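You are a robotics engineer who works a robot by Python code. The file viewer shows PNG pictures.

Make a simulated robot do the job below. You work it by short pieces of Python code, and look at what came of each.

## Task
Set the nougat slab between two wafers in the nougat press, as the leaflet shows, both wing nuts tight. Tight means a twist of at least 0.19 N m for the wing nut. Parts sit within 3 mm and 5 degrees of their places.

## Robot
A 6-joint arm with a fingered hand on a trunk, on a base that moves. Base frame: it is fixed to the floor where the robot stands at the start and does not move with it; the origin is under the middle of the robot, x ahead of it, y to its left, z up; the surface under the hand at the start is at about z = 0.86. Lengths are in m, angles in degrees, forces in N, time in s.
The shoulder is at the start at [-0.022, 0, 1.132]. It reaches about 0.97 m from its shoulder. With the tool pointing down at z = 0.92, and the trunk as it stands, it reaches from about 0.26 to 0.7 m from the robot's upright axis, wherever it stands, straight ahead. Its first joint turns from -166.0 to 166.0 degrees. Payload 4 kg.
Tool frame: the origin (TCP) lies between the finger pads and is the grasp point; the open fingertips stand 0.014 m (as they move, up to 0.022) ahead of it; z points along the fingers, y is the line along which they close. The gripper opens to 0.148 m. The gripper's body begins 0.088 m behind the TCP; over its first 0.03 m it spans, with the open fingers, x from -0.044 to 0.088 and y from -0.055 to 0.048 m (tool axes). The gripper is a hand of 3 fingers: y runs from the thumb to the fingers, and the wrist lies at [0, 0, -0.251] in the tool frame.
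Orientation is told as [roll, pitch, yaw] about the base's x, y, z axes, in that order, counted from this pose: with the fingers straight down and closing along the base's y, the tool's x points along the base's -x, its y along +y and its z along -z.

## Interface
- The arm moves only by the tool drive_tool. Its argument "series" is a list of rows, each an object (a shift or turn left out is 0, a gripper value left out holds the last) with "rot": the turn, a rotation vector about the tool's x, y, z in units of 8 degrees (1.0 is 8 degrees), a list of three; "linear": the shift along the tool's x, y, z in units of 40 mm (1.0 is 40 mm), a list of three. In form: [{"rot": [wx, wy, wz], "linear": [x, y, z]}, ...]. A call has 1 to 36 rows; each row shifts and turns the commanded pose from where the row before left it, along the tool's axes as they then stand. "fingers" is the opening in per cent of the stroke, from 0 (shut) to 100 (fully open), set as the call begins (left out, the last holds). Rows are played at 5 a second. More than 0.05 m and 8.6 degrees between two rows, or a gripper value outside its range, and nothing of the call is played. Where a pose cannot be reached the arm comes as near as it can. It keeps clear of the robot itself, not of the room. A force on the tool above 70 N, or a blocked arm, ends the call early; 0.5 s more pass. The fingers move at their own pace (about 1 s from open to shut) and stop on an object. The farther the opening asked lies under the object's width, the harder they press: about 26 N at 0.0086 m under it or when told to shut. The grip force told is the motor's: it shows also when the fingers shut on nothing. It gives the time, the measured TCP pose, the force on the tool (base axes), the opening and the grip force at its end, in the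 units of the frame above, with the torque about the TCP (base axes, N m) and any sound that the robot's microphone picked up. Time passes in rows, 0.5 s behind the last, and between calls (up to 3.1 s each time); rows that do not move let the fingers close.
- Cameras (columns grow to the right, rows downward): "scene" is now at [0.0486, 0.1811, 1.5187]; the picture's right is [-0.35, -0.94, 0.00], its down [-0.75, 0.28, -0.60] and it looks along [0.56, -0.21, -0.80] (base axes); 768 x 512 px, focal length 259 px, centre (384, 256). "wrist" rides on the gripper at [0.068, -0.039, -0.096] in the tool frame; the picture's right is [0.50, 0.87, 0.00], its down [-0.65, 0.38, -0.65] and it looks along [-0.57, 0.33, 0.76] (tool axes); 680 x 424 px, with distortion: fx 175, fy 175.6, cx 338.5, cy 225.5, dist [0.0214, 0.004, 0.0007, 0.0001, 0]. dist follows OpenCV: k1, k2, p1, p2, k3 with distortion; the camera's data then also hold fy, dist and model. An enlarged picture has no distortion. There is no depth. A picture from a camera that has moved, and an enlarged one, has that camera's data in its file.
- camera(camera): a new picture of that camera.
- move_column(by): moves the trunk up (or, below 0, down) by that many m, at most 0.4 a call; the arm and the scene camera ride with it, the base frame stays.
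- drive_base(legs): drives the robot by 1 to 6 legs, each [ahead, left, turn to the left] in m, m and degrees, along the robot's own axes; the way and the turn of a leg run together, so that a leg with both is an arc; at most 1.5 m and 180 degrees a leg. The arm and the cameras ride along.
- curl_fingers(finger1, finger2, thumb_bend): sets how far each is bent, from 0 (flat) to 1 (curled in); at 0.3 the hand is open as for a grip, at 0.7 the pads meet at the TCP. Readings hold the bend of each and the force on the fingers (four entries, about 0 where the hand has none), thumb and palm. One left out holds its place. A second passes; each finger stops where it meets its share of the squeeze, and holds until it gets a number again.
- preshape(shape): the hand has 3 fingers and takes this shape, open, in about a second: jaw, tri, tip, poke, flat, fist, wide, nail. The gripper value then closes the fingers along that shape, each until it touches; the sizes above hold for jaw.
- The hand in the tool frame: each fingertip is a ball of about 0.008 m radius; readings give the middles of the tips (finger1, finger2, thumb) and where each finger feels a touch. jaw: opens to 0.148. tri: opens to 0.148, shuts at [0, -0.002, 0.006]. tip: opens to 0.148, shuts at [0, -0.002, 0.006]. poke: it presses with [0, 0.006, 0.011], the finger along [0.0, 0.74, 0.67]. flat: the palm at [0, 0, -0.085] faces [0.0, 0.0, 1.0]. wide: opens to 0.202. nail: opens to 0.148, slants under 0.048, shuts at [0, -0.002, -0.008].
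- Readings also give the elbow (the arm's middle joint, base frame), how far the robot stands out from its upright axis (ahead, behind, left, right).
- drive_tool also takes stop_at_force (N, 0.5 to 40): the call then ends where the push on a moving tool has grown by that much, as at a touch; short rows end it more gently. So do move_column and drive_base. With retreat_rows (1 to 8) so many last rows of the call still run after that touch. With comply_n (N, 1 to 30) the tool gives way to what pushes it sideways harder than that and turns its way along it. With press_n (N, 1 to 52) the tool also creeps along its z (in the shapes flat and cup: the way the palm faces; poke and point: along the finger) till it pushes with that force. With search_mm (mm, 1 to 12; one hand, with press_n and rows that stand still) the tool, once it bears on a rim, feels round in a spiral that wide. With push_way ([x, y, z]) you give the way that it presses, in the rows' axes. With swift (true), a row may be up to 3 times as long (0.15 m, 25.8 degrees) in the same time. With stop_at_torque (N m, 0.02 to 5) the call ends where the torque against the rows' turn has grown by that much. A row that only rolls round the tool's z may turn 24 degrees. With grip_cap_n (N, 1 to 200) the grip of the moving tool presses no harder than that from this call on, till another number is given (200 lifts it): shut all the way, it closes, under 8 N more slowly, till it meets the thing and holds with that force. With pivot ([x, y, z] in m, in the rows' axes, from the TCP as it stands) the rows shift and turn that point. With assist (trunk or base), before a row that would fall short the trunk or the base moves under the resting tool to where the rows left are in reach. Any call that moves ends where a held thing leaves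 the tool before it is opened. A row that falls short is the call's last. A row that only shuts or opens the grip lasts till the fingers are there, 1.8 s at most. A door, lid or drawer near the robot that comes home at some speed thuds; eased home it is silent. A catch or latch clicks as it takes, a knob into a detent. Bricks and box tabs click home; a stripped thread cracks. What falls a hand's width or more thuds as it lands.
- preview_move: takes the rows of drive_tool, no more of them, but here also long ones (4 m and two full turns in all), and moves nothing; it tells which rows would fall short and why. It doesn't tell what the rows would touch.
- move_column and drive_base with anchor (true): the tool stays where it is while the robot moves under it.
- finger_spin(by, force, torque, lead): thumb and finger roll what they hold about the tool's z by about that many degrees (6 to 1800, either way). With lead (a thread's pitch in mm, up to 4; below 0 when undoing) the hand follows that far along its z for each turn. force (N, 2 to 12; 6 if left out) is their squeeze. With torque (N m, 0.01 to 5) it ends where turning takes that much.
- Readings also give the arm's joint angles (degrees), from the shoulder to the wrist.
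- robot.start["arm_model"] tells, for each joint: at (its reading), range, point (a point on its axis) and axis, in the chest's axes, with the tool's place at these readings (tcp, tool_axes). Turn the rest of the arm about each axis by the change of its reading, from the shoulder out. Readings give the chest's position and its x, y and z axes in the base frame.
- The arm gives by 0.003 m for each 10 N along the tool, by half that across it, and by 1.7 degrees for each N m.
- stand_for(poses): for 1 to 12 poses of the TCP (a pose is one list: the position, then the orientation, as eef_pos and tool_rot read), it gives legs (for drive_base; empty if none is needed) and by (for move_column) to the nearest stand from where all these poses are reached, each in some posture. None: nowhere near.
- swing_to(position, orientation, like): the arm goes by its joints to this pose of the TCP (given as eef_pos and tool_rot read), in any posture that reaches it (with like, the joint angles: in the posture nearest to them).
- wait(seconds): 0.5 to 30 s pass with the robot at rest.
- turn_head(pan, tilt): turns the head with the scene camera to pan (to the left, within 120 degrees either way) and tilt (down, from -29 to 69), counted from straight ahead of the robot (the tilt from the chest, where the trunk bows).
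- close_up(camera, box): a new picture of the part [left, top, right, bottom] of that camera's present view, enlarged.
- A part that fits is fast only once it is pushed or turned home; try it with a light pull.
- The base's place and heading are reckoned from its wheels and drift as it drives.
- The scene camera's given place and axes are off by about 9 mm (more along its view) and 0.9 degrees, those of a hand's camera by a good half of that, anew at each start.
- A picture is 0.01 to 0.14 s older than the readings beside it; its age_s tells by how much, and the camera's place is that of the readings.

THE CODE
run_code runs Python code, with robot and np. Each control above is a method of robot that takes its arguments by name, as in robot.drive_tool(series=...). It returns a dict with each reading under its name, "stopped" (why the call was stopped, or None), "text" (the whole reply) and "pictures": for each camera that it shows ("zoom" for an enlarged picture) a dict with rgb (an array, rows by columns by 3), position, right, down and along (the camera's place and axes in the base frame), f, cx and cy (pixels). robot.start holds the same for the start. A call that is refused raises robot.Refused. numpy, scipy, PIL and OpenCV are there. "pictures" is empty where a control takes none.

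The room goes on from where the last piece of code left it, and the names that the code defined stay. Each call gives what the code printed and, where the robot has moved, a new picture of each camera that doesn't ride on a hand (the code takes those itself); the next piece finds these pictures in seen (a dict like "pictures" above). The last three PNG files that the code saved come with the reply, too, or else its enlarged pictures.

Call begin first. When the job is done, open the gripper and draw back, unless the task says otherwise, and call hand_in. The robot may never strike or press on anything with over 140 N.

Request:
begin()

```text
The code runs in /workdir/runs/start0.
time_s: 0.0
eef_pos: [0.2785, -0.3093, 1.1339]
tool_rot: [0.0, -0.1, 0.0]
ft_force: [0.6, 0.0, 0.4]
torque: [0.02, -0.04, -0.01]
width: 0.1482
finger_force: 0.0
shape: jaw
bend: [0.3, 0.3, 0.3]
finger forces: [0.0, 0.0, 0.1, 0.0, 0.0, 0.1]
fingertips: [[0.0717, 0.0409, 0.0057], [-0.0712, 0.0407, 0.006], [-0.0002, -0.0827, 0.0059]]
joint angles: [49.3, 4.8, 0.0, 104.9, 6.0, 65.6, -141.6]
elbow: [0.0683, -0.0532, 1.4919]
trunk travel left (down, up): [-0.281, 0.036]
robot x, y, heading: [0.0008, 0.0005, 0.1]
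stands out: [0.36, 0.273, 0.353, 0.4]
chest position: [-0.0524, 0.0011, 1.1352]
chest axes: [[0.9921, 0.0, -0.1255], [0.0, 1.0, 0.0], [0.1255, 0.0, 0.9921]]
head pan, tilt: [-20.6, 52.9]
at 0 s; pictures: scene
```

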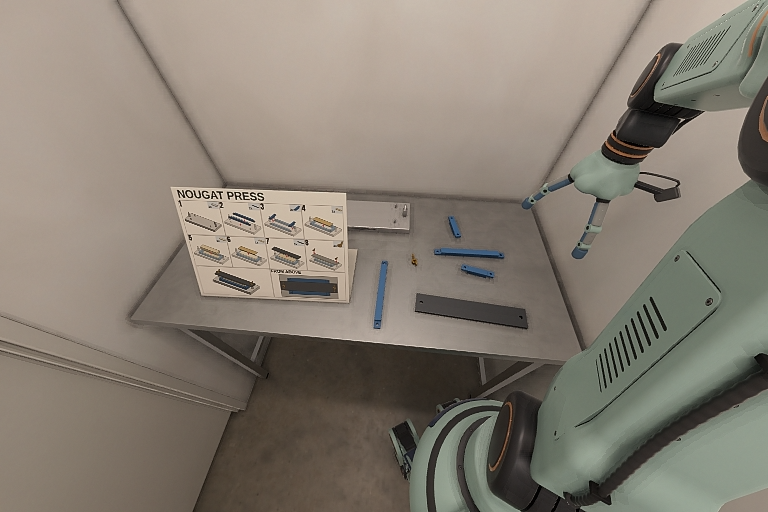

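```python
print(robot.start.keys())
print(robot.start['arm_model'])
from PIL import Image
def save(p,name):
    Image.fromarray(np.asarray(p['rgb']).astype(np.uint8)).save(name)
r=robot.close_up(camera='scene',box=[165,180,365,310]); save(r['pictures']['zoom'],'a.png')
print(r['text'])
r=robot.close_up(camera='scene',box=[340,185,550,340]); save(r['pictures']['zoom'],'b.png')
r=robot.camera(camera='wrist'); save(r['pictures']['wrist'],'c.png')
print({k:v for k,v in r['pictures']['wrist'].items() if k!='rgb'})
```

```text
dict_keys(['stopped', 'text', 'time_s', 'eef_pos', 'tool_rot', 'ft_force', 'torque', 'width', 'finger_force', 'shape', 'bend', 'finger forces', 'fingertips', 'joint angles', 'elbow', 'trunk travel left (down, up)', 'robot x, y, heading', 'stands out', 'chest position', 'chest axes', 'head pan, tilt', 'pictures', 'arm_model'])
{'at': [49.32, 4.82, 0.0, 104.94, 6.04, 65.61, -141.6], 'range': [[-164.0, 164.0], [-84.0, 118.0], [0.0, 0.0], [2.0, 147.0], [-164.0, 164.0], [-115.0, 115.0], [-172.0, 172.0]], 'point': [[0.03, 0.0, -0.1675], [0.03, 0.0, 0.0], [0.0362, -0.0072, 0.1119], [0.0752, -0.0526, 0.3699], [0.1514, -0.1413, 0.3683], [0.2956, -0.309, 0.2888], [0.3044, -0.309, 0.2193]], 'axis': [[0.0, 0.0, -1.0], [0.7584, 0.6518, 0.0], [0.0, 0.0, 0.0], [0.7584, 0.6518, 0.0], [0.6134, -0.7137, -0.3382], [0.7774, 0.6212, 0.099], [0.1263, 0.0, -0.992]], 'slides': [False, False, False, False, False, False, False], 'tcp': [0.3273, -0.309, 0.0401], 'tool_axes': [[-0.992, -0.0002, -0.1263], [-0.0002, 1.0, 0.0], [0.1263, 0.0, -0.992]]}
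3.84 times; it has an f, cx and cy of its own
{'position': array([ 0.2105, -0.3479,  1.2304]), 'right': array([-5.005e-01,  8.657e-01,  7.000e-04]), 'down': array([0.6554, 0.3783, 0.6537]), 'along': array([ 0.5657,  0.3276, -0.7567]), 'f': 175.0, 'cx': 338.5, 'cy': 225.5, 'fy': 175.6, 'dist': array([0.0214, 0.004 , 0.0007, 0.0001, 0.    ]), 'model': 'radial', 'age_s': 0.029}
at 0 s; pictures: a.png, b.png, c.png
```

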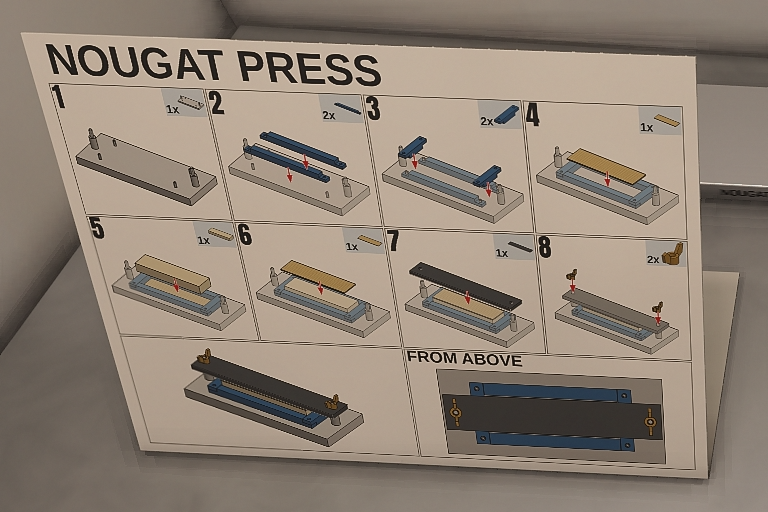

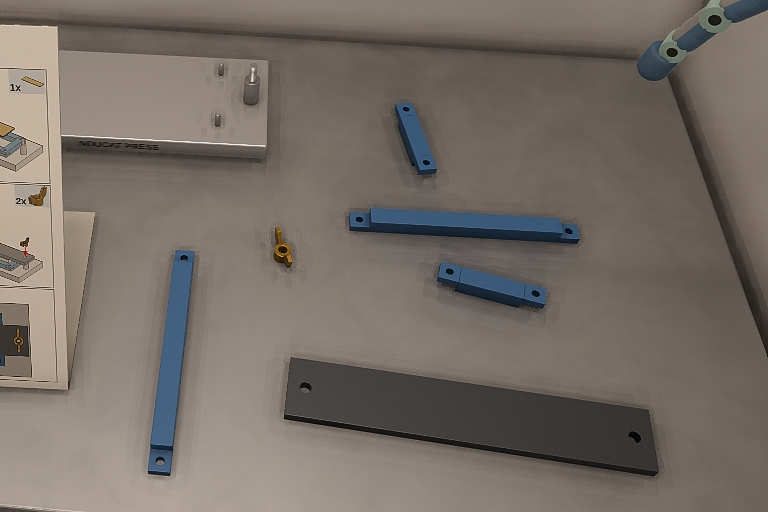

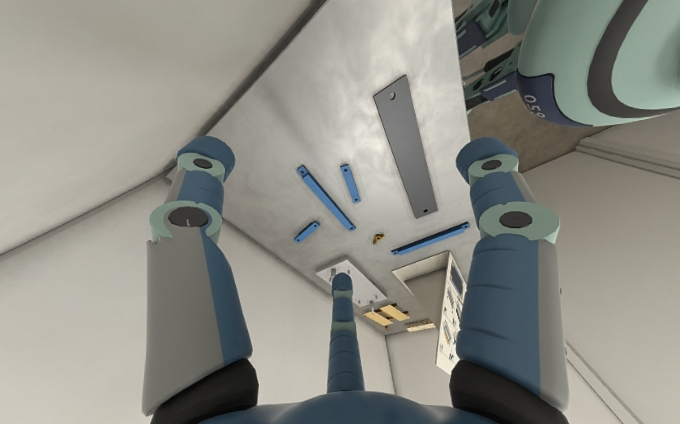

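```python
r=robot.close_up(camera='scene',box=[175,197,270,245]); save(r['pictures']['zoom'],'a.png')
r=robot.close_up(camera='scene',box=[258,197,353,245]); save(r['pictures']['zoom'],'b.png')
r=robot.close_up(camera='wrist',box=[300,245,460,345]); save(r['pictures']['zoom'],'c.png')
```

```text
at 0 s; pictures: a.png, b.png, c.png
```

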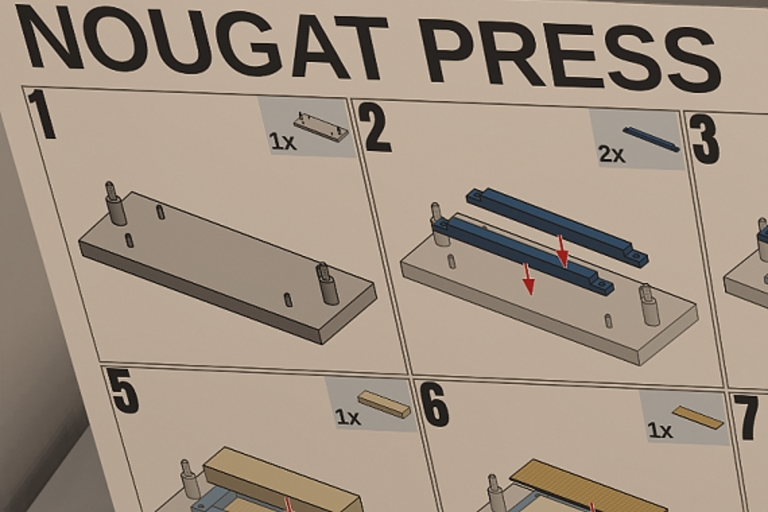

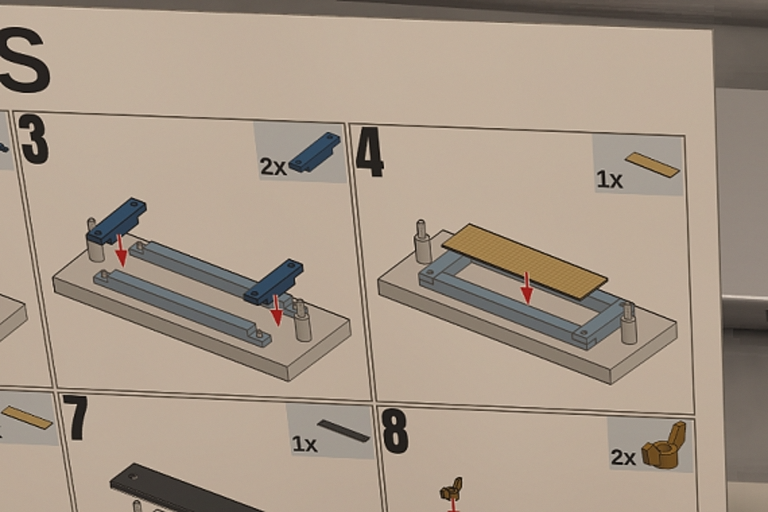

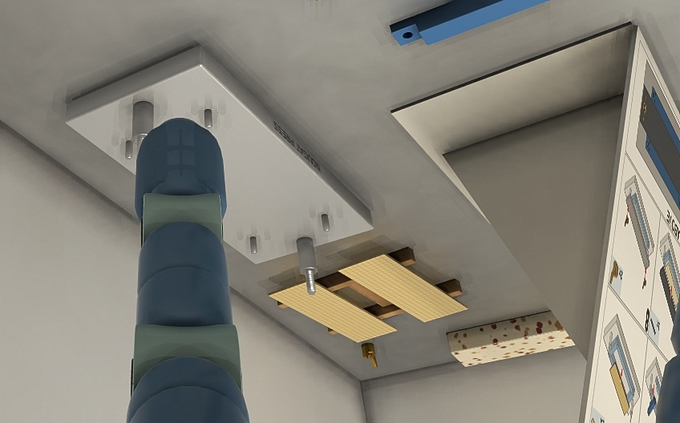

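```python
r=robot.close_up(camera='scene',box=[180,230,275,280]); save(r['pictures']['zoom'],'a.png')
r=robot.close_up(camera='scene',box=[258,230,353,280]); save(r['pictures']['zoom'],'b.png')
r=robot.close_up(camera='scene',box=[200,260,353,305]); save(r['pictures']['zoom'],'c.png')
```

```text
at 0 s; pictures: a.png, b.png, c.png
```

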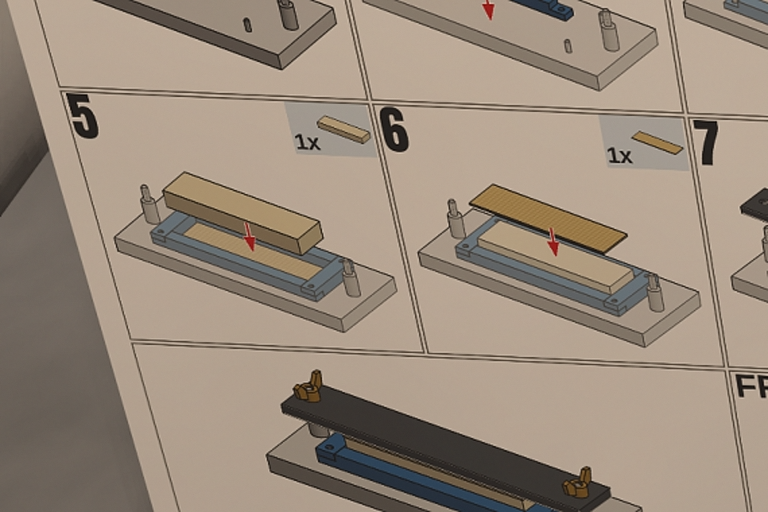

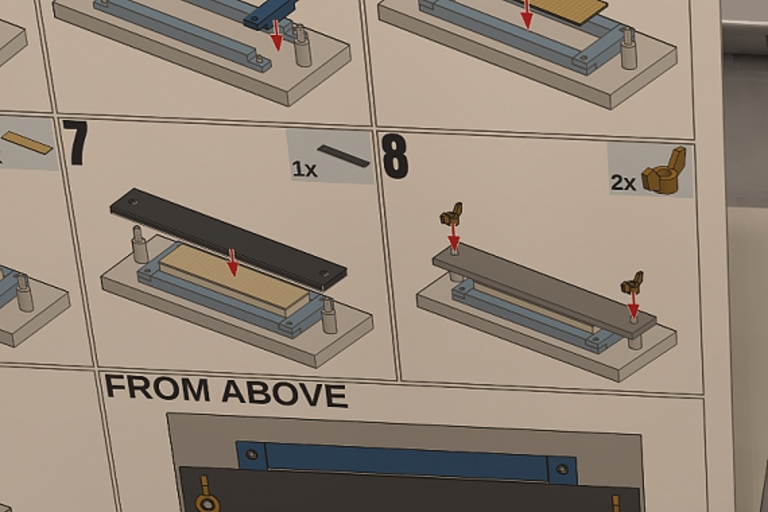

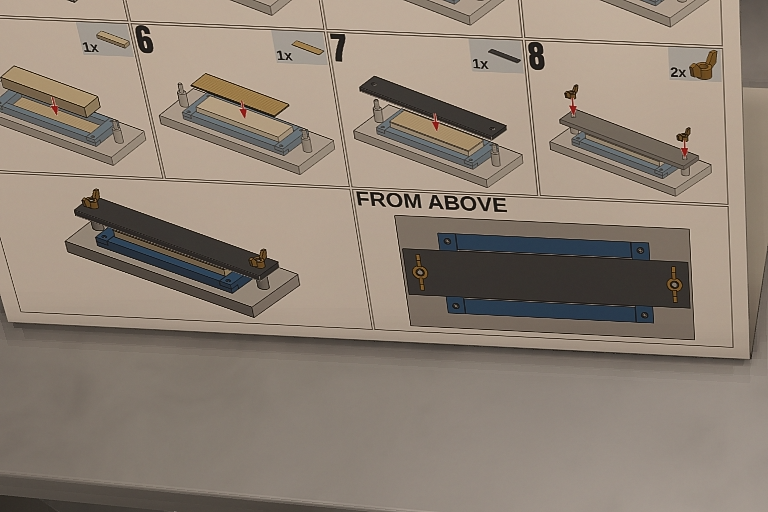

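```python
import cv2, time
from scipy.spatial.transform import Rotation as Rot
np.set_printoptions(precision=4,suppress=True,linewidth=150)
R0=np.diag([-1.,1,-1])
def Rm(rpy): return Rot.from_euler('xyz',rpy,degrees=True).as_matrix()@R0
def rpy_of(R): return Rot.from_matrix(R@R0).as_euler('xyz',degrees=True)
def ray(p,u,v):
    fx=p['f']; fy=p.get('fy',fx) or fx
    if p.get('dist') is not None:
        K=np.array([[fx,0,p['cx']],[0,fy,p['cy']],[0,0,1]])
        x,y=cv2.undistortPointsIter(np.array([[[u,v]]],float),K,np.array(p['dist'],float),None,None,(3,50,1e-9))[0,0]
    else: x,y=(u-p['cx'])/fx,(v-p['cy'])/fy
    d=np.array(p['right'])*x+np.array(p['down'])*y+np.array(p['along'])
    return d/np.linalg.norm(d)
def hit(p,u,v,z):
    d=ray(p,u,v); o=np.array(p['position'])
    return o+d*(z-o[2])/d[2]
def proj(p,X):
    X=np.atleast_2d(X)-np.array(p['position'])
    x=X@p['right'];y=X@p['down'];z=X@p['along']
    x=x/z;y=y/z
    fx=p['f']; fy=p.get('fy',fx) or fx
    if p.get('dist') is not None:
        k1,k2,p1,p2,k3=p['dist']; r2=x*x+y*y; s=1+k1*r2+k2*r2**2+k3*r2**3
        x,y=x*s+2*p1*x*y+p2*(r2+2*x*x), y*s+p1*(r2+2*y*y)+2*p2*x*y
    return np.stack([x*fx+p['cx'],y*fy+p['cy']],1)
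S=robot.start['pictures']['scene']
print({k:v for k,v in S.items() if k!='rgb'})
for n,(u,v) in dict(tFL=(131,319),tFR=(566,362),tBR=(530,203),tBL=(225,184),leafL=(201,296),leafR=(349,303),leafback=(357,250),base_FR=(410,233),baseBR=(410,204),nut=(414,261),L1a=(384,263),L1b=(377,325),L2a=(436,251),L2b=(502,255),S1a=(451,218),S1b=(458,235),S2a=(464,268),S2b=(491,275),Pa=(421,302),Pb=(521,317)).items():
    print(n,hit(S,u,v,0.86))
```

```text
{'position': array([0.0486, 0.1811, 1.5187]), 'right': array([-0.3524, -0.9359,  0.    ]), 'down': array([-0.7462,  0.281 , -0.6036]), 'along': array([ 0.5649, -0.2127, -0.7973]), 'f': 259.2, 'cx': 384.0, 'cy': 256.0, 'age_s': 0.04}
tFL [0.5562 0.7178 0.86  ]
tFR [ 0.0564 -0.2952  0.86  ]
tBR [ 0.5559 -0.5983  0.86  ]
tBL [1.0826 0.4775 0.86  ]
leafL [0.5653 0.5446 0.86  ]
leafR [0.3952 0.1554 0.86  ]
leafback [0.569  0.0787 0.86  ]
base_FR [ 0.5762 -0.1125  0.86  ]
baseBR [ 0.7103 -0.1725  0.86  ]
nut [ 0.4636 -0.0759  0.86  ]
L1a [0.4896 0.015  0.86  ]
L1b [0.307  0.1037 0.86  ]
L2a [ 0.475  -0.1592  0.86  ]
L2b [ 0.3861 -0.3491  0.86  ]
S1a [ 0.5906 -0.2797  0.86  ]
S1b [ 0.5105 -0.2613  0.86  ]
S2a [ 0.3851 -0.2089  0.86  ]
S2b [ 0.3341 -0.2717  0.86  ]
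Pa [ 0.3269 -0.0348  0.86  ]
Pb [ 0.191  -0.2686  0.86  ]
at 0 s; pictures: none, as the robot has not moved
```

```python
r=robot.turn_head(pan=0,tilt=69); print(r['text'])
save(robot.camera(camera='scene')['pictures']['scene'],'a.png')
r=robot.turn_head(pan=70,tilt=60)
save(robot.camera(camera='scene')['pictures']['scene'],'b.png')
r=robot.turn_head(pan=-15,tilt=45)
```

```text
time_s: 1.2
eef_pos: [0.2785, -0.3093, 1.1339]
tool_rot: [0.0, -0.1, 0.0]
ft_force: [0.2, -0.1, 0.2]
torque: [-0.01, -0.02, -0.03]
width: 0.1482
finger_force: 0.0
shape: jaw
bend: [0.3, 0.3, 0.3]
finger forces: [0.0, 0.0, 0.1, 0.0, 0.0, 0.0]
fingertips: [[0.0717, 0.0409, 0.0057], [-0.0712, 0.0407, 0.006], [-0.0002, -0.0827, 0.0059]]
joint angles: [49.3, 4.8, 0.0, 104.9, 6.0, 65.6, -141.6]
elbow: [0.0683, -0.0532, 1.4919]
trunk travel left (down, up): [-0.281, 0.036]
robot x, y, heading: [0.0008, 0.0005, 0.1]
stands out: [0.36, 0.273, 0.335, 0.4]
chest position: [-0.0524, 0.0011, 1.1352]
chest axes: [[0.9921, 0.0, -0.1255], [0.0, 1.0, 0.0], [0.1255, 0.0, 0.9921]]
head pan, tilt: [0.0, 68.7]
at 5 s; pictures: scene, a.png, b.png
```

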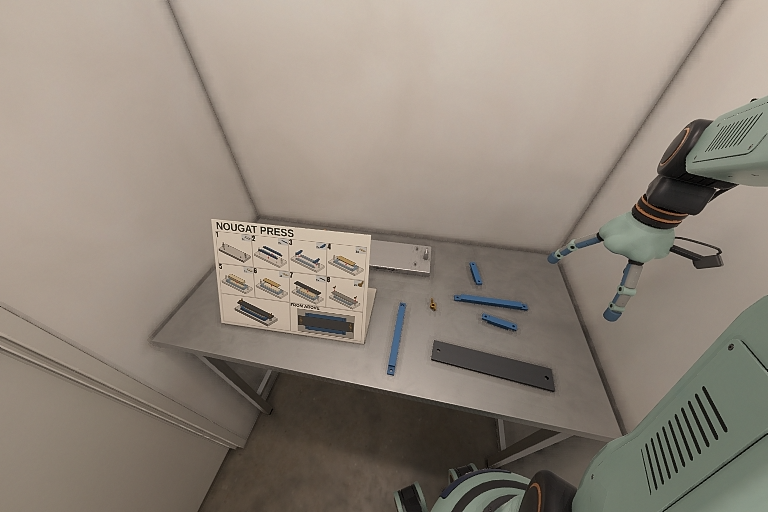

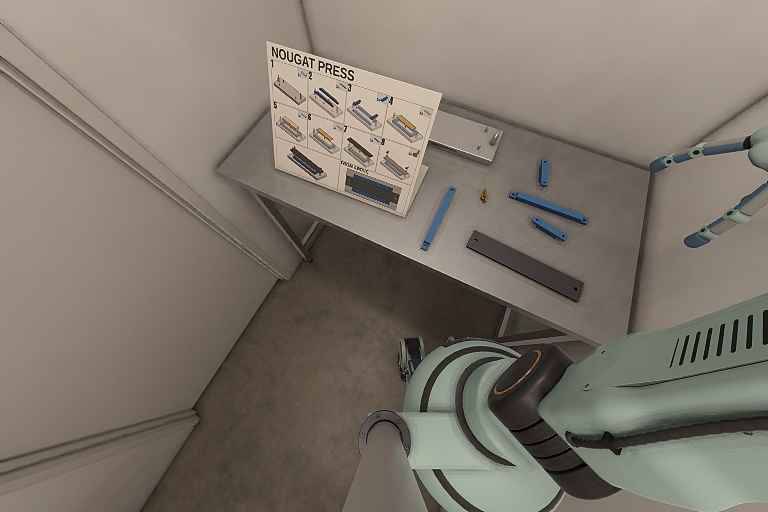

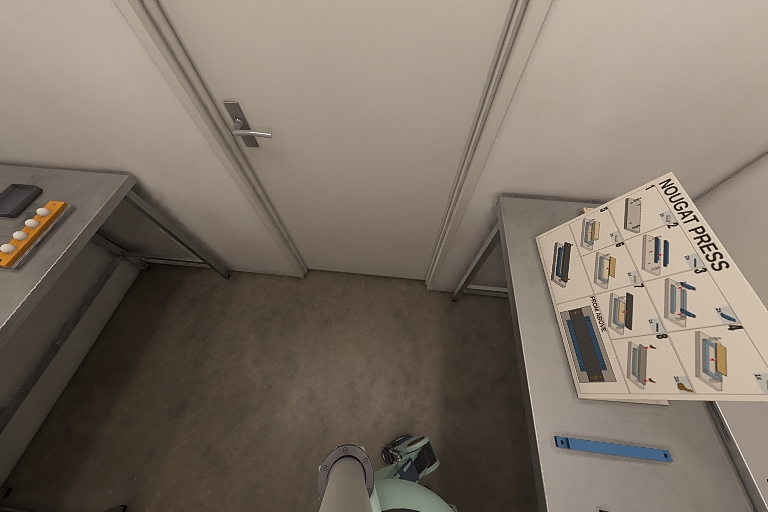

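```python
def tri(obs):
    A=np.zeros((3,3));b=np.zeros(3)
    for p,u,v in obs:
        d=ray(p,u,v);M=np.eye(3)-np.outer(d,d);A+=M;b+=M@np.array(p['position'])
    X=np.linalg.solve(A,b)
    return X,[np.round(proj(p,X)[0]-[u,v],1) for p,u,v in obs]
W0=robot.camera(camera='wrist')['pictures']['wrist']
print('leaf top R',tri([(S,347,193),(W0,437,368)]))
print('leaf bot R',tri([(S,349,303),(W0,449,251)]))
print('nut',tri([(S,414,261),(W0,378,238)]))
print('plate hole',tri([(S,521,317),(W0,392,96)]),tri([(S,423,302),(W0,425,211)]))
AM=robot.start['arm_model']
def fk(q,chestp,chestax):
    T=np.eye(4);pts=[]
    for i in range(7):
        a=np.array(AM['axis'][i]);p=np.array(AM['point'][i])
        pts.append((T@np.r_[p,1])[:3])
        if np.linalg.norm(a)<0.5: continue
        R=Rot.from_rotvec(a/np.linalg.norm(a)*np.radians(q[i]-AM['at'][i])).as_matrix()
        D=np.eye(4);D[:3,:3]=R;D[:3,3]=p-R@p
        T=T@D
    pts.append((T@np.r_[AM['tcp'],1])[:3])
    C=np.array(chestax).T
    return np.array(pts)@C.T+np.array(chestp)
st=robot.start
print(fk(st['joint angles'],st['chest position'],st['chest axes']))
last=dict(st)
def upd(r):
    global last
    if 'eef_pos' in r: last=r
    return r
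def pose(): return np.array(last['eef_pos']),Rm(last['tool_rot'])
def brief(r=None):
    r=r or last
    print('t',r['time_s'],'pos',r['eef_pos'],'rot',r['tool_rot'],'F',r['ft_force'],'T',r['torque'],'w',r['width'],'ff',r['finger_force'],'stop',r['stopped'])
def rows_to(p0,R0_,p1,R1,step=0.03,astep=7.0,nmin=1):
    rv=Rot.from_matrix(R0_.T@R1).as_rotvec()
    n=int(max(nmin,np.ceil(np.linalg.norm(p1-p0)/step),np.ceil(np.degrees(np.linalg.norm(rv))/astep)))
    rows=[];R=R0_.copy();d=(p1-p0)/n
    for i in range(n):
        rows.append({'rot':list(map(float,np.degrees(rv/n)/8)),'linear':list(map(float,R.T@d/0.04))})
        R=R@Rot.from_rotvec(rv/n).as_matrix()
    return rows
p,R=pose()
print(robot.preview_move(series=rows_to(p,R,np.array([0.42,-0.15,1.13]),Rm([0,0,-116])))['text'])
```

```text
leaf top R (array([0.5294, 0.0914, 1.1319]), [array([ 0. , -2.1]), array([ 0.6, -2.3])])
leaf bot R (array([0.396 , 0.1556, 0.8672]), [array([-0.4, -1.4]), array([ 0.7, -1.1])])
nut (array([ 0.459 , -0.0718,  0.8724]), [array([-0.2, -0.9]), array([ 0.4, -0.8])])
plate hole (array([ 0.1902, -0.2581,  0.8744]), [array([-0.8, -0.7]), array([ 0.7, -1.9])]) (array([ 0.3222, -0.0345,  0.877 ]), [array([-0.6, -1.4]), array([ 0.9, -1.5])])
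[[-0.0437  0.0011  0.9653]
 [-0.0226  0.0011  1.1314]
 [-0.0025 -0.0061  1.2417]
 [ 0.0686 -0.0514  1.4928]
 [ 0.144  -0.1401  1.4817]
 [ 0.2772 -0.3078  1.385 ]
 [ 0.2773 -0.3079  1.3149]
 [ 0.2775 -0.3081  1.1343]]
every row is in reach
fingertips at the last pose, as now bent (base frame): [[0.487, -0.104, 1.125], [0.425, -0.231, 1.125], [0.345, -0.114, 1.125]]
at 5 s; pictures: scene
```

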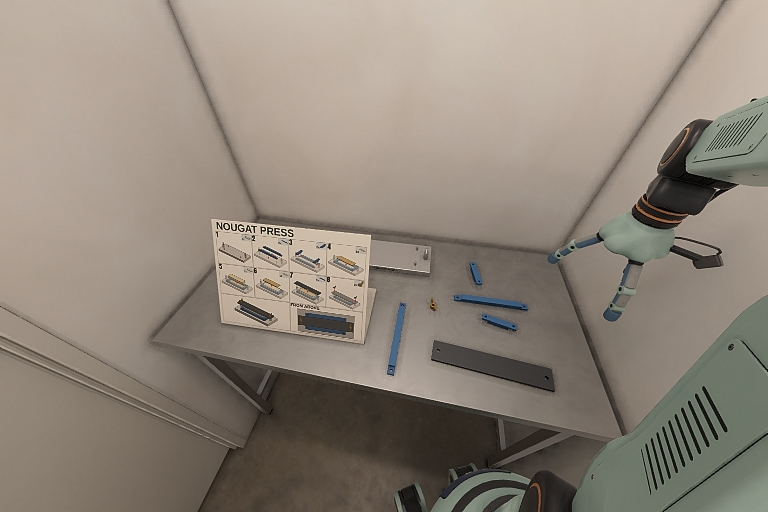

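```python
def goto(p1,rpy=None,R1=None,step=0.03,astep=7.0,fix=False,quiet=False,**kw):
    p0,R=pose()
    if R1 is None: R1=R if rpy is None else Rm(rpy)
    rows=rows_to(p0,R,np.array(p1,float),R1,step,astep)
    for i in range(0,len(rows),34):
        r=upd(robot.drive_tool(series=rows[i:i+34],**kw))
        if r['stopped']: print('STOPPED',r['stopped']); break
    if not quiet: brief(r)
    return r
def wpic(name=None):
    p=robot.camera(camera='wrist')['pictures']['wrist']
    if name: save(p,name)
    return p
def zoom(box,name=None,cam='wrist'):
    p=robot.close_up(camera=cam,box=[int(x) for x in box])['pictures']['zoom']
    if name: save(p,name)
    return p
upd(robot.wait(seconds=0.5))
r=goto([0.50,-0.08,1.22],[0,0,-10])
print(r['text'])
W1=wpic('a.png')
```

```text
t 8.4 pos [0.4997, -0.0786, 1.2223] rot [-0.3, 0.0, -10.2] F [-0.9, -0.5, 0.4] T [-0.02, 0.03, 0.0] w 0.1482 ff 0.0 stop None
time_s: 8.4
eef_pos: [0.4997, -0.0786, 1.2223]
tool_rot: [-0.3, 0.0, -10.2]
ft_force: [-0.9, -0.5, 0.4]
torque: [-0.02, 0.03, 0.0]
width: 0.1482
finger_force: 0.0
shape: jaw
bend: [0.3, 0.3, 0.3]
finger forces: [0.0, 0.1, 0.0, 0.1, 0.1, 0.0]
fingertips: [[0.0717, 0.0409, 0.0057], [-0.0712, 0.0407, 0.006], [-0.0002, -0.0827, 0.0059]]
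joint angles: [9.3, 15.7, 0.0, 71.9, 0.9, 85.3, -89.2]
elbow: [0.1549, -0.0204, 1.463]
joints allow a turn about the tool's z of: [260.0, -80.0]
trunk travel left (down, up): [-0.281, 0.036]
robot x, y, heading: [0.0008, 0.0005, 0.1]
stands out: [0.588, 0.273, 0.353, 0.26]
chest position: [-0.0525, 0.0013, 1.1352]
chest axes: [[0.9921, 0.0, -0.1254], [0.0, 1.0, -0.0002], [0.1254, 0.0001, 0.9921]]
head pan, tilt: [-15.0, 44.9]
at 8 s; pictures: scene, a.png
```

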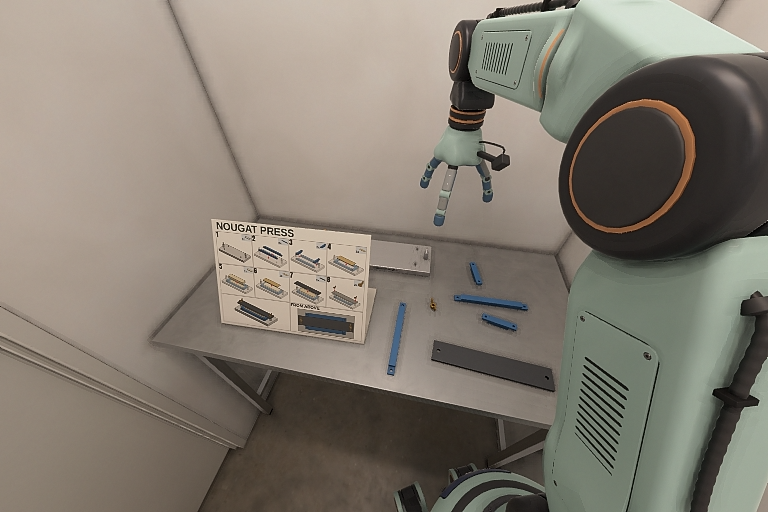

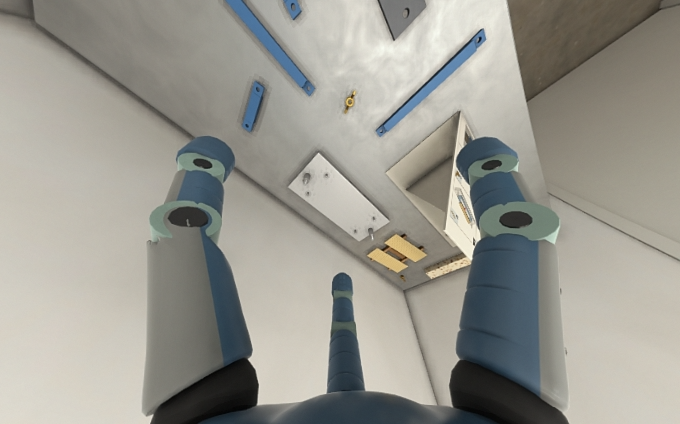

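```python
Z1=zoom([355,220,475,295],'a.png')
Z2=zoom([260,145,420,245],'b.png')
Z3=zoom([200,0,500,187],'c.png')
```

```text
at 8 s; pictures: a.png, b.png, c.png
```

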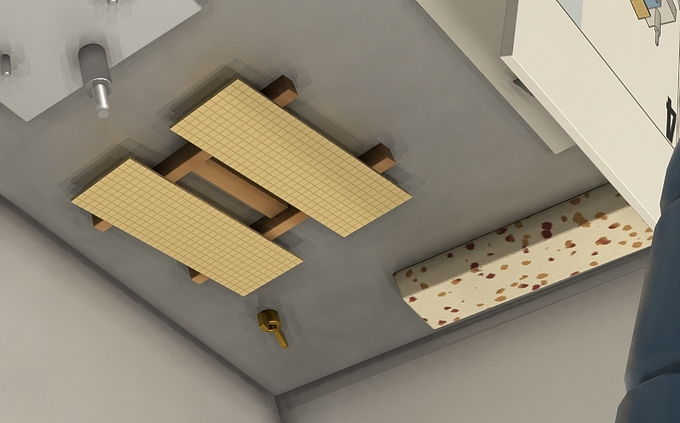

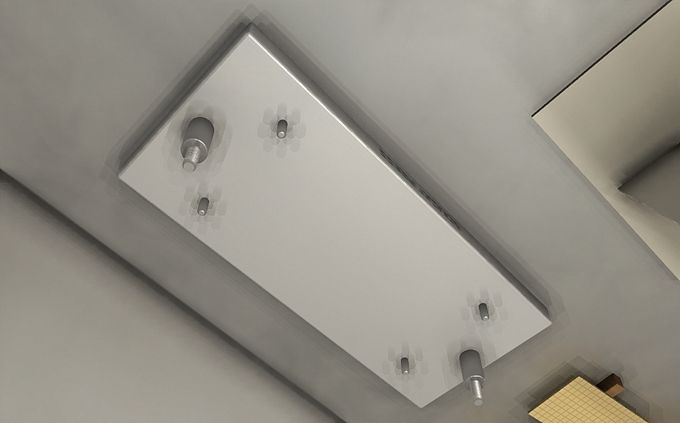

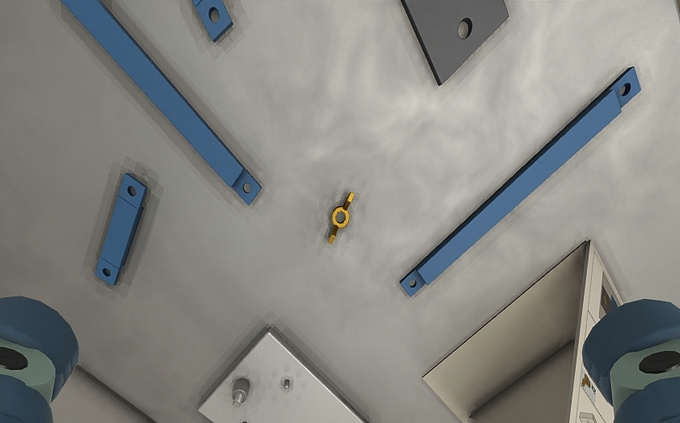

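```python
th=np.radians(-26); U=np.array([np.cos(th),np.sin(th),0]);V=np.array([-np.sin(th),np.cos(th),0])
def uv(X): return np.array([X@U,X@V,X[2]])
def xyz(u,v,z): return U*u+V*v+np.array([0,0,z])
for n,(P,a,b,z) in dict(w1a=(Z1,236,79,.88),w1b=(Z1,169,128,.88),w1c=(Z1,344,237,.88),w1d=(Z1,412,197,.88),w2a=(Z1,129,158,.88),w2b=(Z1,71,202,.88),w2c=(Z1,244,296,.88),w2d=(Z1,303,261,.88),nut2=(Z1,270,320,.87),noug_a=(Z1,393,273,.865),noug_b=(Z1,433,329,.89),noug_c=(Z1,650,245,.89),
  b1=(Z2,250,34,.885),b2=(Z2,119,177,.885),b3=(Z2,421,408,.885),b4=(Z2,551,322,.885),p1=(Z2,283,123,.885),p2=(Z2,205,201,.885),p3=(Z2,483,307,.885),p4=(Z2,405,361,.885),nut1=(Z3,341,217,.875),
  L1a=(Z3,412,283,.87),L1b=(Z3,626,89,.87),L2a=(Z3,247,187,.87),S1a=(Z3,132,190,.88),S1b=(Z3,106,272,.88),corner=(Z1,275,395,.865)).items():
    X=hit(P,a,b,z);print(n,X,uv(X))
poses=[list(xyz(*q))+[0,0,-116] for q in [(0.3,-0.02,0.87),(0.61,0.0,0.87),(0.64,0.17,0.9),(0.64,0.46,0.9),(0.67,0.6,0.88),(0.65,0.75,0.87),(0.5,0.77,0.87)]]
print(robot.stand_for(poses=poses)['text'])
print(robot.stand_for(poses=poses[:4])['text'])
print(robot.stand_for(poses=poses[2:])['text'])
```

```text
w1a [0.7477 0.2179 0.88  ] [0.5765 0.5237 0.88  ]
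w1b [0.7992 0.2012 0.88  ] [0.6301 0.5312 0.88  ]
w1c [0.8544 0.3716 0.88  ] [0.605  0.7085 0.88  ]
w1d [0.8021 0.3882 0.88  ] [0.5507 0.7005 0.88  ]
w2a [0.833  0.1909 0.88  ] [0.665  0.5367 0.88  ]
w2b [0.8861 0.1749 0.88  ] [0.7197 0.5456 0.88  ]
w2c [0.9401 0.3444 0.88  ] [0.694  0.7217 0.88  ]
w2d [0.888  0.3607 0.88  ] [0.64   0.7135 0.88  ]
nut2 [0.9729 0.3915 0.87  ] [0.7028 0.7783 0.87  ]
noug_a [0.8932 0.449  0.865 ] [0.606  0.7951 0.865 ]
noug_b [0.9159 0.4918 0.89  ] [0.6076 0.8435 0.89  ]
noug_c [0.7792 0.5638 0.89  ] [0.4532 0.8483 0.89  ]
b1 [ 0.5764 -0.1031  0.885 ] [0.5632 0.16   0.885 ]
b2 [ 0.6919 -0.1583  0.885 ] [0.6913 0.161  0.885 ]
b3 [0.8199 0.1119 0.885 ] [0.6879 0.46   0.885 ]
b4 [0.7023 0.1653 0.885 ] [0.5588 0.4564 0.885 ]
p1 [ 0.6207 -0.0698  0.885 ] [0.5885 0.2094 0.885 ]
p2 [ 0.6902 -0.1021  0.885 ] [0.6651 0.2108 0.885 ]
p3 [0.707 0.111 0.885] [0.5868 0.4097 0.885 ]
p4 [0.776  0.0785 0.885 ] [0.6631 0.4107 0.885 ]
nut1 [ 0.4593 -0.0699  0.875 ] [0.4435 0.1385 0.875 ]
L1a [0.486  0.0178 0.87  ] [0.429 0.229 0.87 ]
L1b [0.3085 0.1077 0.87  ] [0.2301 0.2321 0.87  ]
L2a [ 0.4676 -0.1553  0.87  ] [0.4884 0.0654 0.87  ]
S1a [ 0.5023 -0.2471  0.88  ] [ 0.5598 -0.0019  0.88  ]
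S1b [ 0.5764 -0.2669  0.88  ] [0.635  0.0128 0.88  ]
corner [1.0764 0.4656 0.865 ] [0.7634 0.8903 0.865 ]
legs: [[0.45, 0.225, 0.0]]
by: -0.2
legs: [[0.225, 0.15, 0.0]]
by: -0.1
legs: [[0.45, 0.225, 0.0]]
by: -0.2
at 8 s; pictures: scene
```

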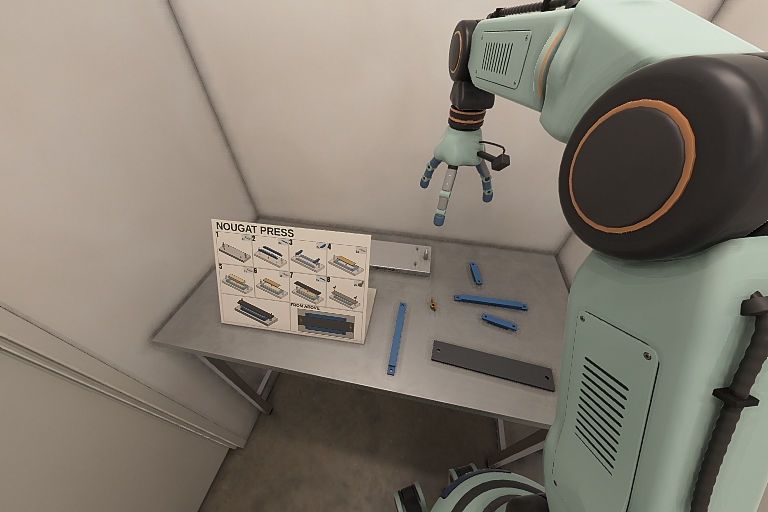

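```python
r=goto([0.40,-0.12,1.10],[0,0,-110])
r=goto([0.40,-0.12,1.05],[0,0,-225])
Wa=wpic('a.png')
r=goto([0.28,-0.28,1.02],[0,0,-240])
Wb=wpic('b.png')
```

```text
t 12.0 pos [0.3991, -0.1207, 1.098] rot [-0.2, 0.2, -109.8] F [-0.6, -0.9, 0.3] T [0.0, 0.02, 0.01] w 0.1482 ff 0.0 stop None
t 15.7 pos [0.3997, -0.1194, 1.0497] rot [0.1, 0.0, 134.7] F [0.5, -0.2, 0.3] T [0.03, -0.03, -0.03] w 0.1482 ff 0.1 stop None
t 17.5 pos [0.281, -0.282, 1.0209] rot [-0.4, -0.2, 120.4] F [0.1, 0.1, 0.0] T [-0.01, -0.02, 0.03] w 0.1482 ff 0.1 stop None
at 17 s; pictures: scene, a.png, b.png
```

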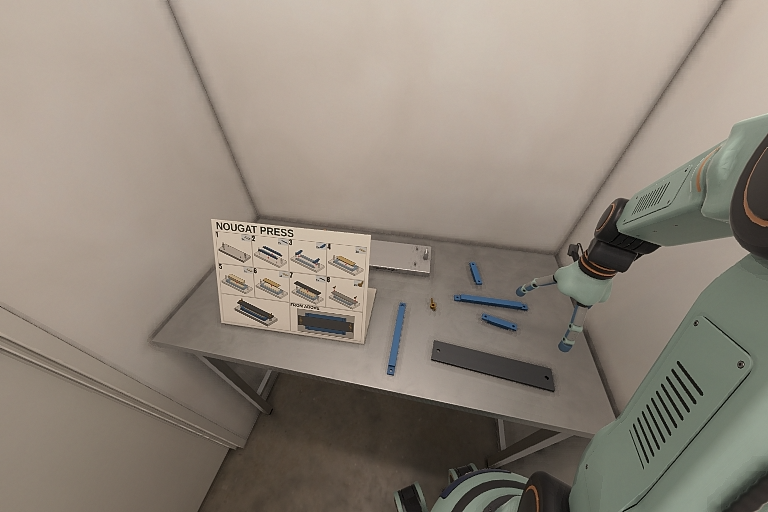

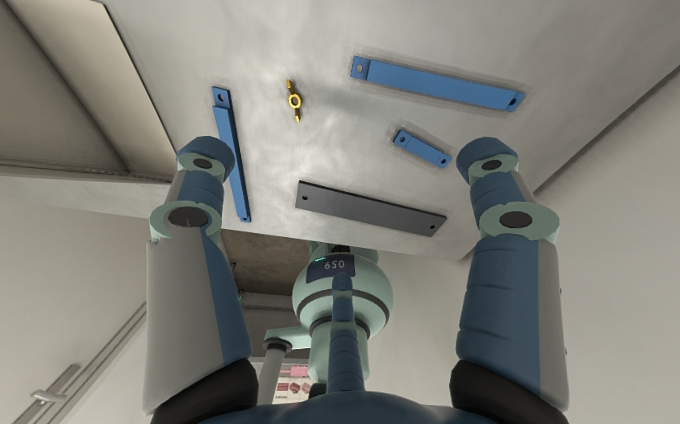

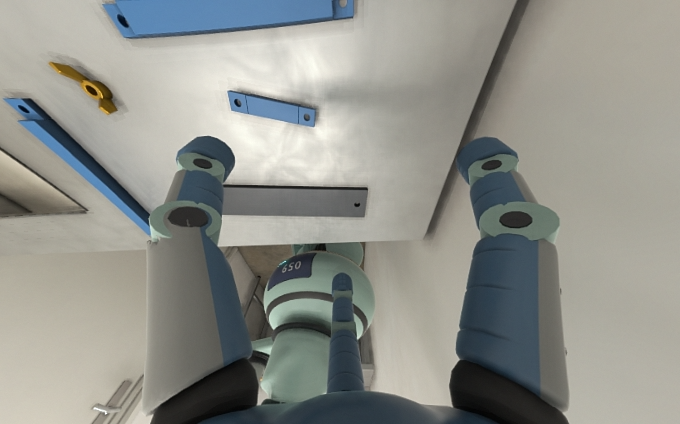

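```python
for P,l,rr in [(Wa,(292,300),(394,298)),(Wb,(264,298),(375,295))]:
    a=ray(P,*l);b=ray(P,*rr);c=(a+b)/np.linalg.norm(a+b);half=np.arccos(a@c)
    o=P['position'];t=(np.array([-0.05,0,0])-o)[:2]@c[:2]/(c[:2]@c[:2])
    print(o+c*t,t*np.sin(half))
print(tri([(Wa,343,299),(Wb,319.5,296)]))
print('table corner',tri([(Wa,458,260),(Wb,424,240)]))
print('plate hole',tri([(Wa,432,225),(Wb,357,205),(W0,392,96)]))
for a in [(Wa,225,229),(Wa,340,245),(Wa,458,260),(Wb,225,246),(Wb,424,240)]: print(uv(hit(*a,0.862)))
Zb=zoom([230,220,430,345],'a.png')
```

```text
[-0.0528 -0.0114  0.8735] 0.15696268199672656
[-0.0649 -0.0206  0.8539] 0.1597433449174277
(array([-0.0736, -0.0081,  0.8548]), [array([ 0.3, -2.6]), array([-0.1,  2.8])])
table corner (array([ 0.0373, -0.3431,  0.8573]), [array([-0. ,  0.7]), array([-0.1, -0.9])])
plate hole (array([ 0.1939, -0.2617,  0.8725]), [array([-1.1,  2. ]), array([-1.5, -0.5]), array([-2.9, -0.9])])
[0.1935 0.2739 0.862 ]
[0.1894 0.0209 0.862 ]
[ 0.1915 -0.2842  0.862 ]
[0.193  0.1263 0.862 ]
[ 0.1863 -0.29    0.862 ]
at 17 s; pictures: a.png
```

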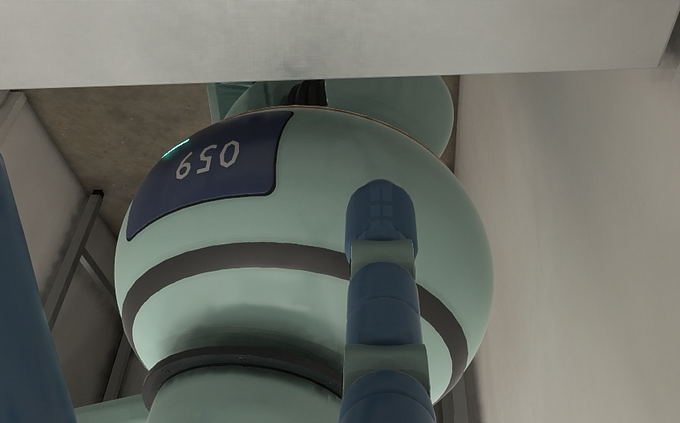

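```python
r=goto([0.36,-0.15,1.24],[0,0,-150])
r=goto([0.38,-0.10,1.25],[0,0,-100])
r=upd(robot.drive_base(legs=[[0.105,0.215,0],[0,0,-26]])); print(r['text'])
r=upd(robot.turn_head(pan=-5,tilt=55))
```

```text
t 20.6 pos [0.3627, -0.1472, 1.2364] rot [0.3, -0.3, -150.0] F [-0.5, -0.9, -0.7] T [0.05, -0.01, 0.03] w 0.1482 ff 0.0 stop None
t 22.6 pos [0.3791, -0.1012, 1.251] rot [-0.2, -0.2, -100.2] F [0.3, 0.6, -0.3] T [-0.01, -0.01, -0.05] w 0.1482 ff 0.1 stop None
time_s: 26.5
eef_pos: [0.3991, -0.0524, 1.2518]
tool_rot: [-0.1, -0.1, -126.4]
ft_force: [-0.4, 0.5, -0.7]
torque: [0.0, -0.02, 0.0]
width: 0.1482
finger_force: 0.0
shape: jaw
bend: [0.3, 0.3, 0.3]
finger forces: [0.1, 0.1, 0.0, 0.0, 0.0, 0.1]
fingertips: [[0.0717, 0.0409, 0.0057], [-0.0712, 0.0407, 0.006], [-0.0002, -0.0827, 0.0059]]
joint angles: [15.9, -2.6, 0.0, 92.0, 2.0, 83.7, -6.1]
elbow: [0.1448, 0.1841, 1.5044]
trunk travel left (down, up): [-0.281, 0.036]
robot x, y, heading: [0.103, 0.207, -26.5]
stands out: [0.443, 0.273, 0.352, 0.26]
chest position: [0.0595, 0.2317, 1.1362]
chest axes: [[0.8873, -0.4437, -0.1255], [0.4472, 0.8944, 0.0001], [0.1122, -0.0562, 0.9921]]
head pan, tilt: [-15.0, 44.9]
at 28 s; pictures: scene
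```

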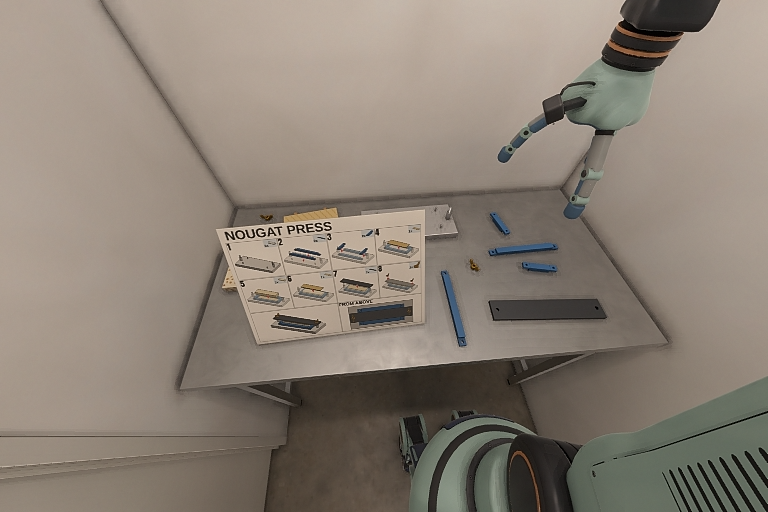

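```python
r=upd(robot.move_column(by=0.035)); print(r['text'])
r=upd(robot.turn_head(pan=-20,tilt=68))
Sc=robot.camera(camera='scene')['pictures']['scene']
```

```text
time_s: 28.7
eef_pos: [0.3977, -0.0487, 1.2874]
tool_rot: [0.2, 0.0, -126.3]
ft_force: [-0.8, -0.4, 0.5]
torque: [-0.01, -0.03, 0.0]
width: 0.1482
finger_force: 0.0
shape: jaw
bend: [0.3, 0.3, 0.3]
finger forces: [0.0, 0.1, 0.0, 0.1, 0.0, 0.0]
fingertips: [[0.0717, 0.0409, 0.0057], [-0.0712, 0.0407, 0.006], [-0.0002, -0.0827, 0.0059]]
joint angles: [15.6, -2.1, 0.0, 94.6, 1.2, 83.3, -5.9]
elbow: [0.1401, 0.1817, 1.5389]
trunk travel left (down, up): [-0.316, 0.001]
robot x, y, heading: [0.1027, 0.2072, -26.5]
stands out: [0.44, 0.26, 0.341, 0.26]
chest position: [0.0702, 0.227, 1.1667]
chest axes: [[0.8919, -0.4464, -0.0729], [0.4476, 0.8943, 0.0], [0.0652, -0.0326, 0.9973]]
head pan, tilt: [-5.0, 55.0]
at 30 s; pictures: scene
```

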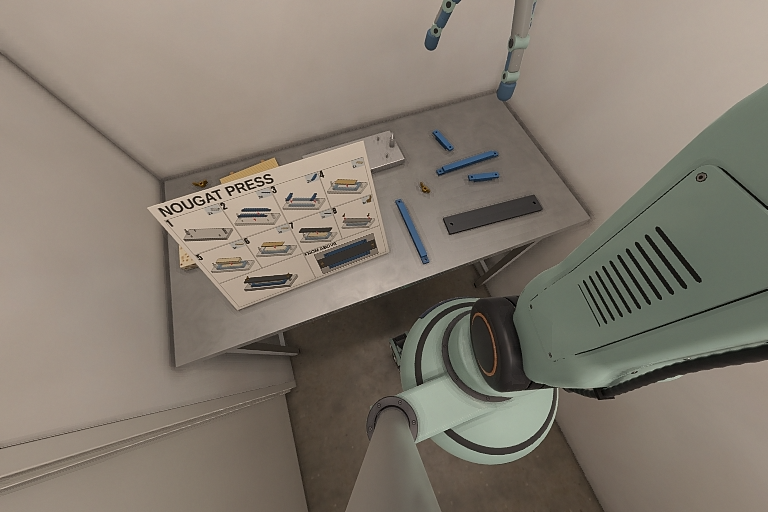

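```python
print([uv(hit(Sc,*a,0.862)) for a in [(176,366),(440,272),(591,220),(498,92),(163,178)]])
sil=[(440,302),(412,328),(400,372),(420,425),(460,459),(500,464),(545,441),(559,400)]
from scipy.optimize import least_squares
o=Sc['position']
def f(x):
    c=np.array([x[0],x[1],0.89]); return [np.linalg.norm(np.cross(c-o,ray(Sc,*s)))-x[2] for s in sil]
s=least_squares(f,[0.05,0.2,0.16]); print(uv(np.r_[s.x[:2],0.89]),s.x[2],s.fun)
print(uv(np.r_[last['robot x, y, heading'][:2],0]))
```

```text
[array([0.1944, 0.8908, 0.862 ]), array([0.1873, 0.2012, 0.862 ]), array([ 0.1773, -0.2856,  0.862 ]), array([ 0.7545, -0.3045,  0.862 ]), array([0.7812, 0.8905, 0.862 ])]
[-0.0593  0.2413  0.89  ] 0.16529970800560082 [ 0.0023 -0.0015 -0.0003 -0.0018  0.0021  0.0004  0.0013 -0.0025]
[0.0018 0.2312 0.    ]
at 30 s; pictures: none, as the robot has not moved
```

```python
r=upd(robot.drive_base(legs=[[0.045,0,0]])); brief(); print(r['robot x, y, heading'],uv(np.r_[last['robot x, y, heading'][:2],0]))
r=upd(robot.turn_head(pan=-10,tilt=60))
p,R=pose()
for q,yaw in [((0.33,0.23,0.875),-26-180),((0.33,0.23,0.875),-26),((0.6,0.0,0.875),-26),((0.63,0.41,0.9),-26),((0.665,0.31,0.9),-116),((0.3,-0.02,0.875),-116)]:
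    rows=rows_to(p,R,xyz(q[0],q[1],1.1),Rm([0,0,yaw]),step=0.05,astep=8)+rows_to(xyz(q[0],q[1],1.1),Rm([0,0,yaw]),xyz(*q),Rm([0,0,yaw]))
    print(q,yaw,robot.preview_move(series=rows)['text'])
```

```text
t 31.4 pos [0.4387, -0.0704, 1.2873] rot [0.2, 0.0, -126.4] F [-0.3, 0.7, -0.1] T [-0.02, 0.01, -0.02] w 0.1482 ff 0.0 stop None
[0.1467, 0.1892, -26.7] [0.0489 0.2344 0.    ]
(0.33, 0.23, 0.875) -206 every row is in reach
fingertips at the last pose, as now bent (base frame): [[0.444, -0.005, 0.869], [0.317, 0.058, 0.869], [0.434, 0.137, 0.869]]
(0.33, 0.23, 0.875) -26 every row is in reach
fingertips at the last pose, as now bent (base frame): [[0.353, 0.131, 0.87], [0.48, 0.069, 0.869], [0.362, -0.01, 0.869]]
(0.6, 0.0, 0.875) -26 every row is in reach
fingertips at the last pose, as now bent (base frame): [[0.494, -0.194, 0.87], [0.621, -0.257, 0.87], [0.503, -0.336, 0.87]]
(0.63, 0.41, 0.9) -26 every row is in reach
fingertips at the last pose, as now bent (base frame): [[0.701, 0.161, 0.895], [0.829, 0.098, 0.894], [0.711, 0.019, 0.894]]
(0.665, 0.31, 0.9) -116 every row is in reach
fingertips at the last pose, as now bent (base frame): [[0.803, 0.033, 0.894], [0.74, -0.094, 0.894], [0.661, 0.024, 0.894]]
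(0.3, -0.02, 0.875) -116 every row is in reach
fingertips at the last pose, as now bent (base frame): [[0.33, -0.102, 0.869], [0.267, -0.23, 0.869], [0.188, -0.112, 0.869]]
at 33 s; pictures: scene
```

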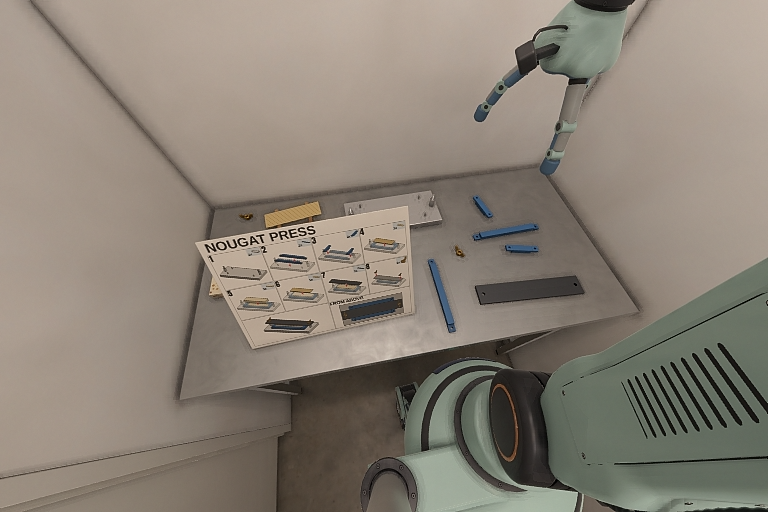

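```python
TT=np.stack([U,V,[0,0,1.]],1)   # table->base
def Rt(yaw,roll=0,pitch=0): return Rot.from_euler('xyz',[roll,pitch,yaw],degrees=True).as_matrix()@R0   # in table frame
def tpose():
    p,R=pose(); return TT.T@p,TT.T@R
def tb(r=None):
    r=r or last
    p=TT.T@np.array(r['eef_pos']);R=TT.T@Rm(r['tool_rot'])
    print('t',r['time_s'],'uvz',p,'rpy',np.round(rpy_of(R),1),'F',np.round(TT.T@r['ft_force'],1),'T',np.round(TT.T@r['torque'],2),'w',r['width'],'ff',r['finger_force'],'j7',r['joint angles'][-1],'stop',r['stopped'],r.get('sound',''))
def tgo(p,yaw=None,R=None,quiet=False,**kw):
    if R is None: R=tpose()[1] if yaw is None else Rt(yaw)
    r=goto(TT@np.array(p,float),R1=TT@R,quiet=True,**kw)
    if not quiet: tb(r)
    return r
def tconv(p):
    q=dict(p)
    for k in ['position','right','down','along']: q[k]=TT.T@np.array(p[k])
    q['rgb']=np.asarray(p['rgb']).astype(np.uint8)
    q['tp'],q['tR']=tpose()
    return q
def W(name=None): return tconv(wpic(name))
def Zm(box,name=None): return tconv(zoom(box,name))
def Zat(P,X,half=57,name=None):
    u,v=proj(P,X)[0]; hh=half*424/680
    u=np.clip(u,half,680-half);v=np.clip(v,hh,424-hh)
    return Zm([u-half,v-hh,u+half,v+hh],name)
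tgo([0.42,0.05,1.1],yaw=-90)
r=tgo([0.42,0.03,1.0],yaw=-90)
upd(robot.wait(seconds=0.5));tb()
P=W('a.png')
print(P['tR'].T@(P['position']-P['tp']),P['tR'].T@P['right'],P['tR'].T@P['down'],P['tR'].T@P['along'])
Z=Zat(P,[0.49,0.065,0.87],name='b.png'); print({k:v for k,v in Z.items() if k!='rgb'})
Z=Zat(P,[0.44,0.138,0.87],name='c.png')
```

```text
t 34.5 uvz [0.4211 0.0526 1.0999] rpy [  0.2   0.  -90.2] F [-0.4  0.3  0. ] T [ 0.02  0.03 -0.03] w 0.1482 ff 0.1 j7 -27.6 stop None 
t 35.7 uvz [0.4197 0.0287 0.9996] rpy [  0.    0.1 -89.8] F [ 0.4  0.2 -0.8] T [ 0.05  0.01 -0.01] w 0.1482 ff 0.0 j7 -31.8 stop None 
t 36.2 uvz [0.4195 0.0289 0.9997] rpy [  0.1   0.  -89.8] F [-0.3  0.5 -1.1] T [ 0.01 -0.03  0.  ] w 0.1482 ff 0.1 j7 -31.7 stop None 
[ 0.0671 -0.0402 -0.0951] [0.4989 0.8666 0.0013] [-0.656   0.3787 -0.6529] [-0.5664  0.3249  0.7574]
{'position': array([0.3789, 0.0959, 1.0947]), 'right': array([0.8649, 0.5019, 0.0002]), 'down': array([ 0.3798, -0.6547,  0.6536]), 'along': array([ 0.3282, -0.5652, -0.7568]), 'f': 1052.8, 'cx': -32.0, 'cy': 610.6, 'age_s': 0.046, 'tp': array([0.4195, 0.0289, 0.9997]), 'tR': array([[-0.0035,  1.    ,  0.0017],
       [ 1.    ,  0.0035,  0.    ],
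       [ 0.    ,  0.0017, -1.    ]])}
at 36 s; pictures: scene, a.png, b.png, c.png
```

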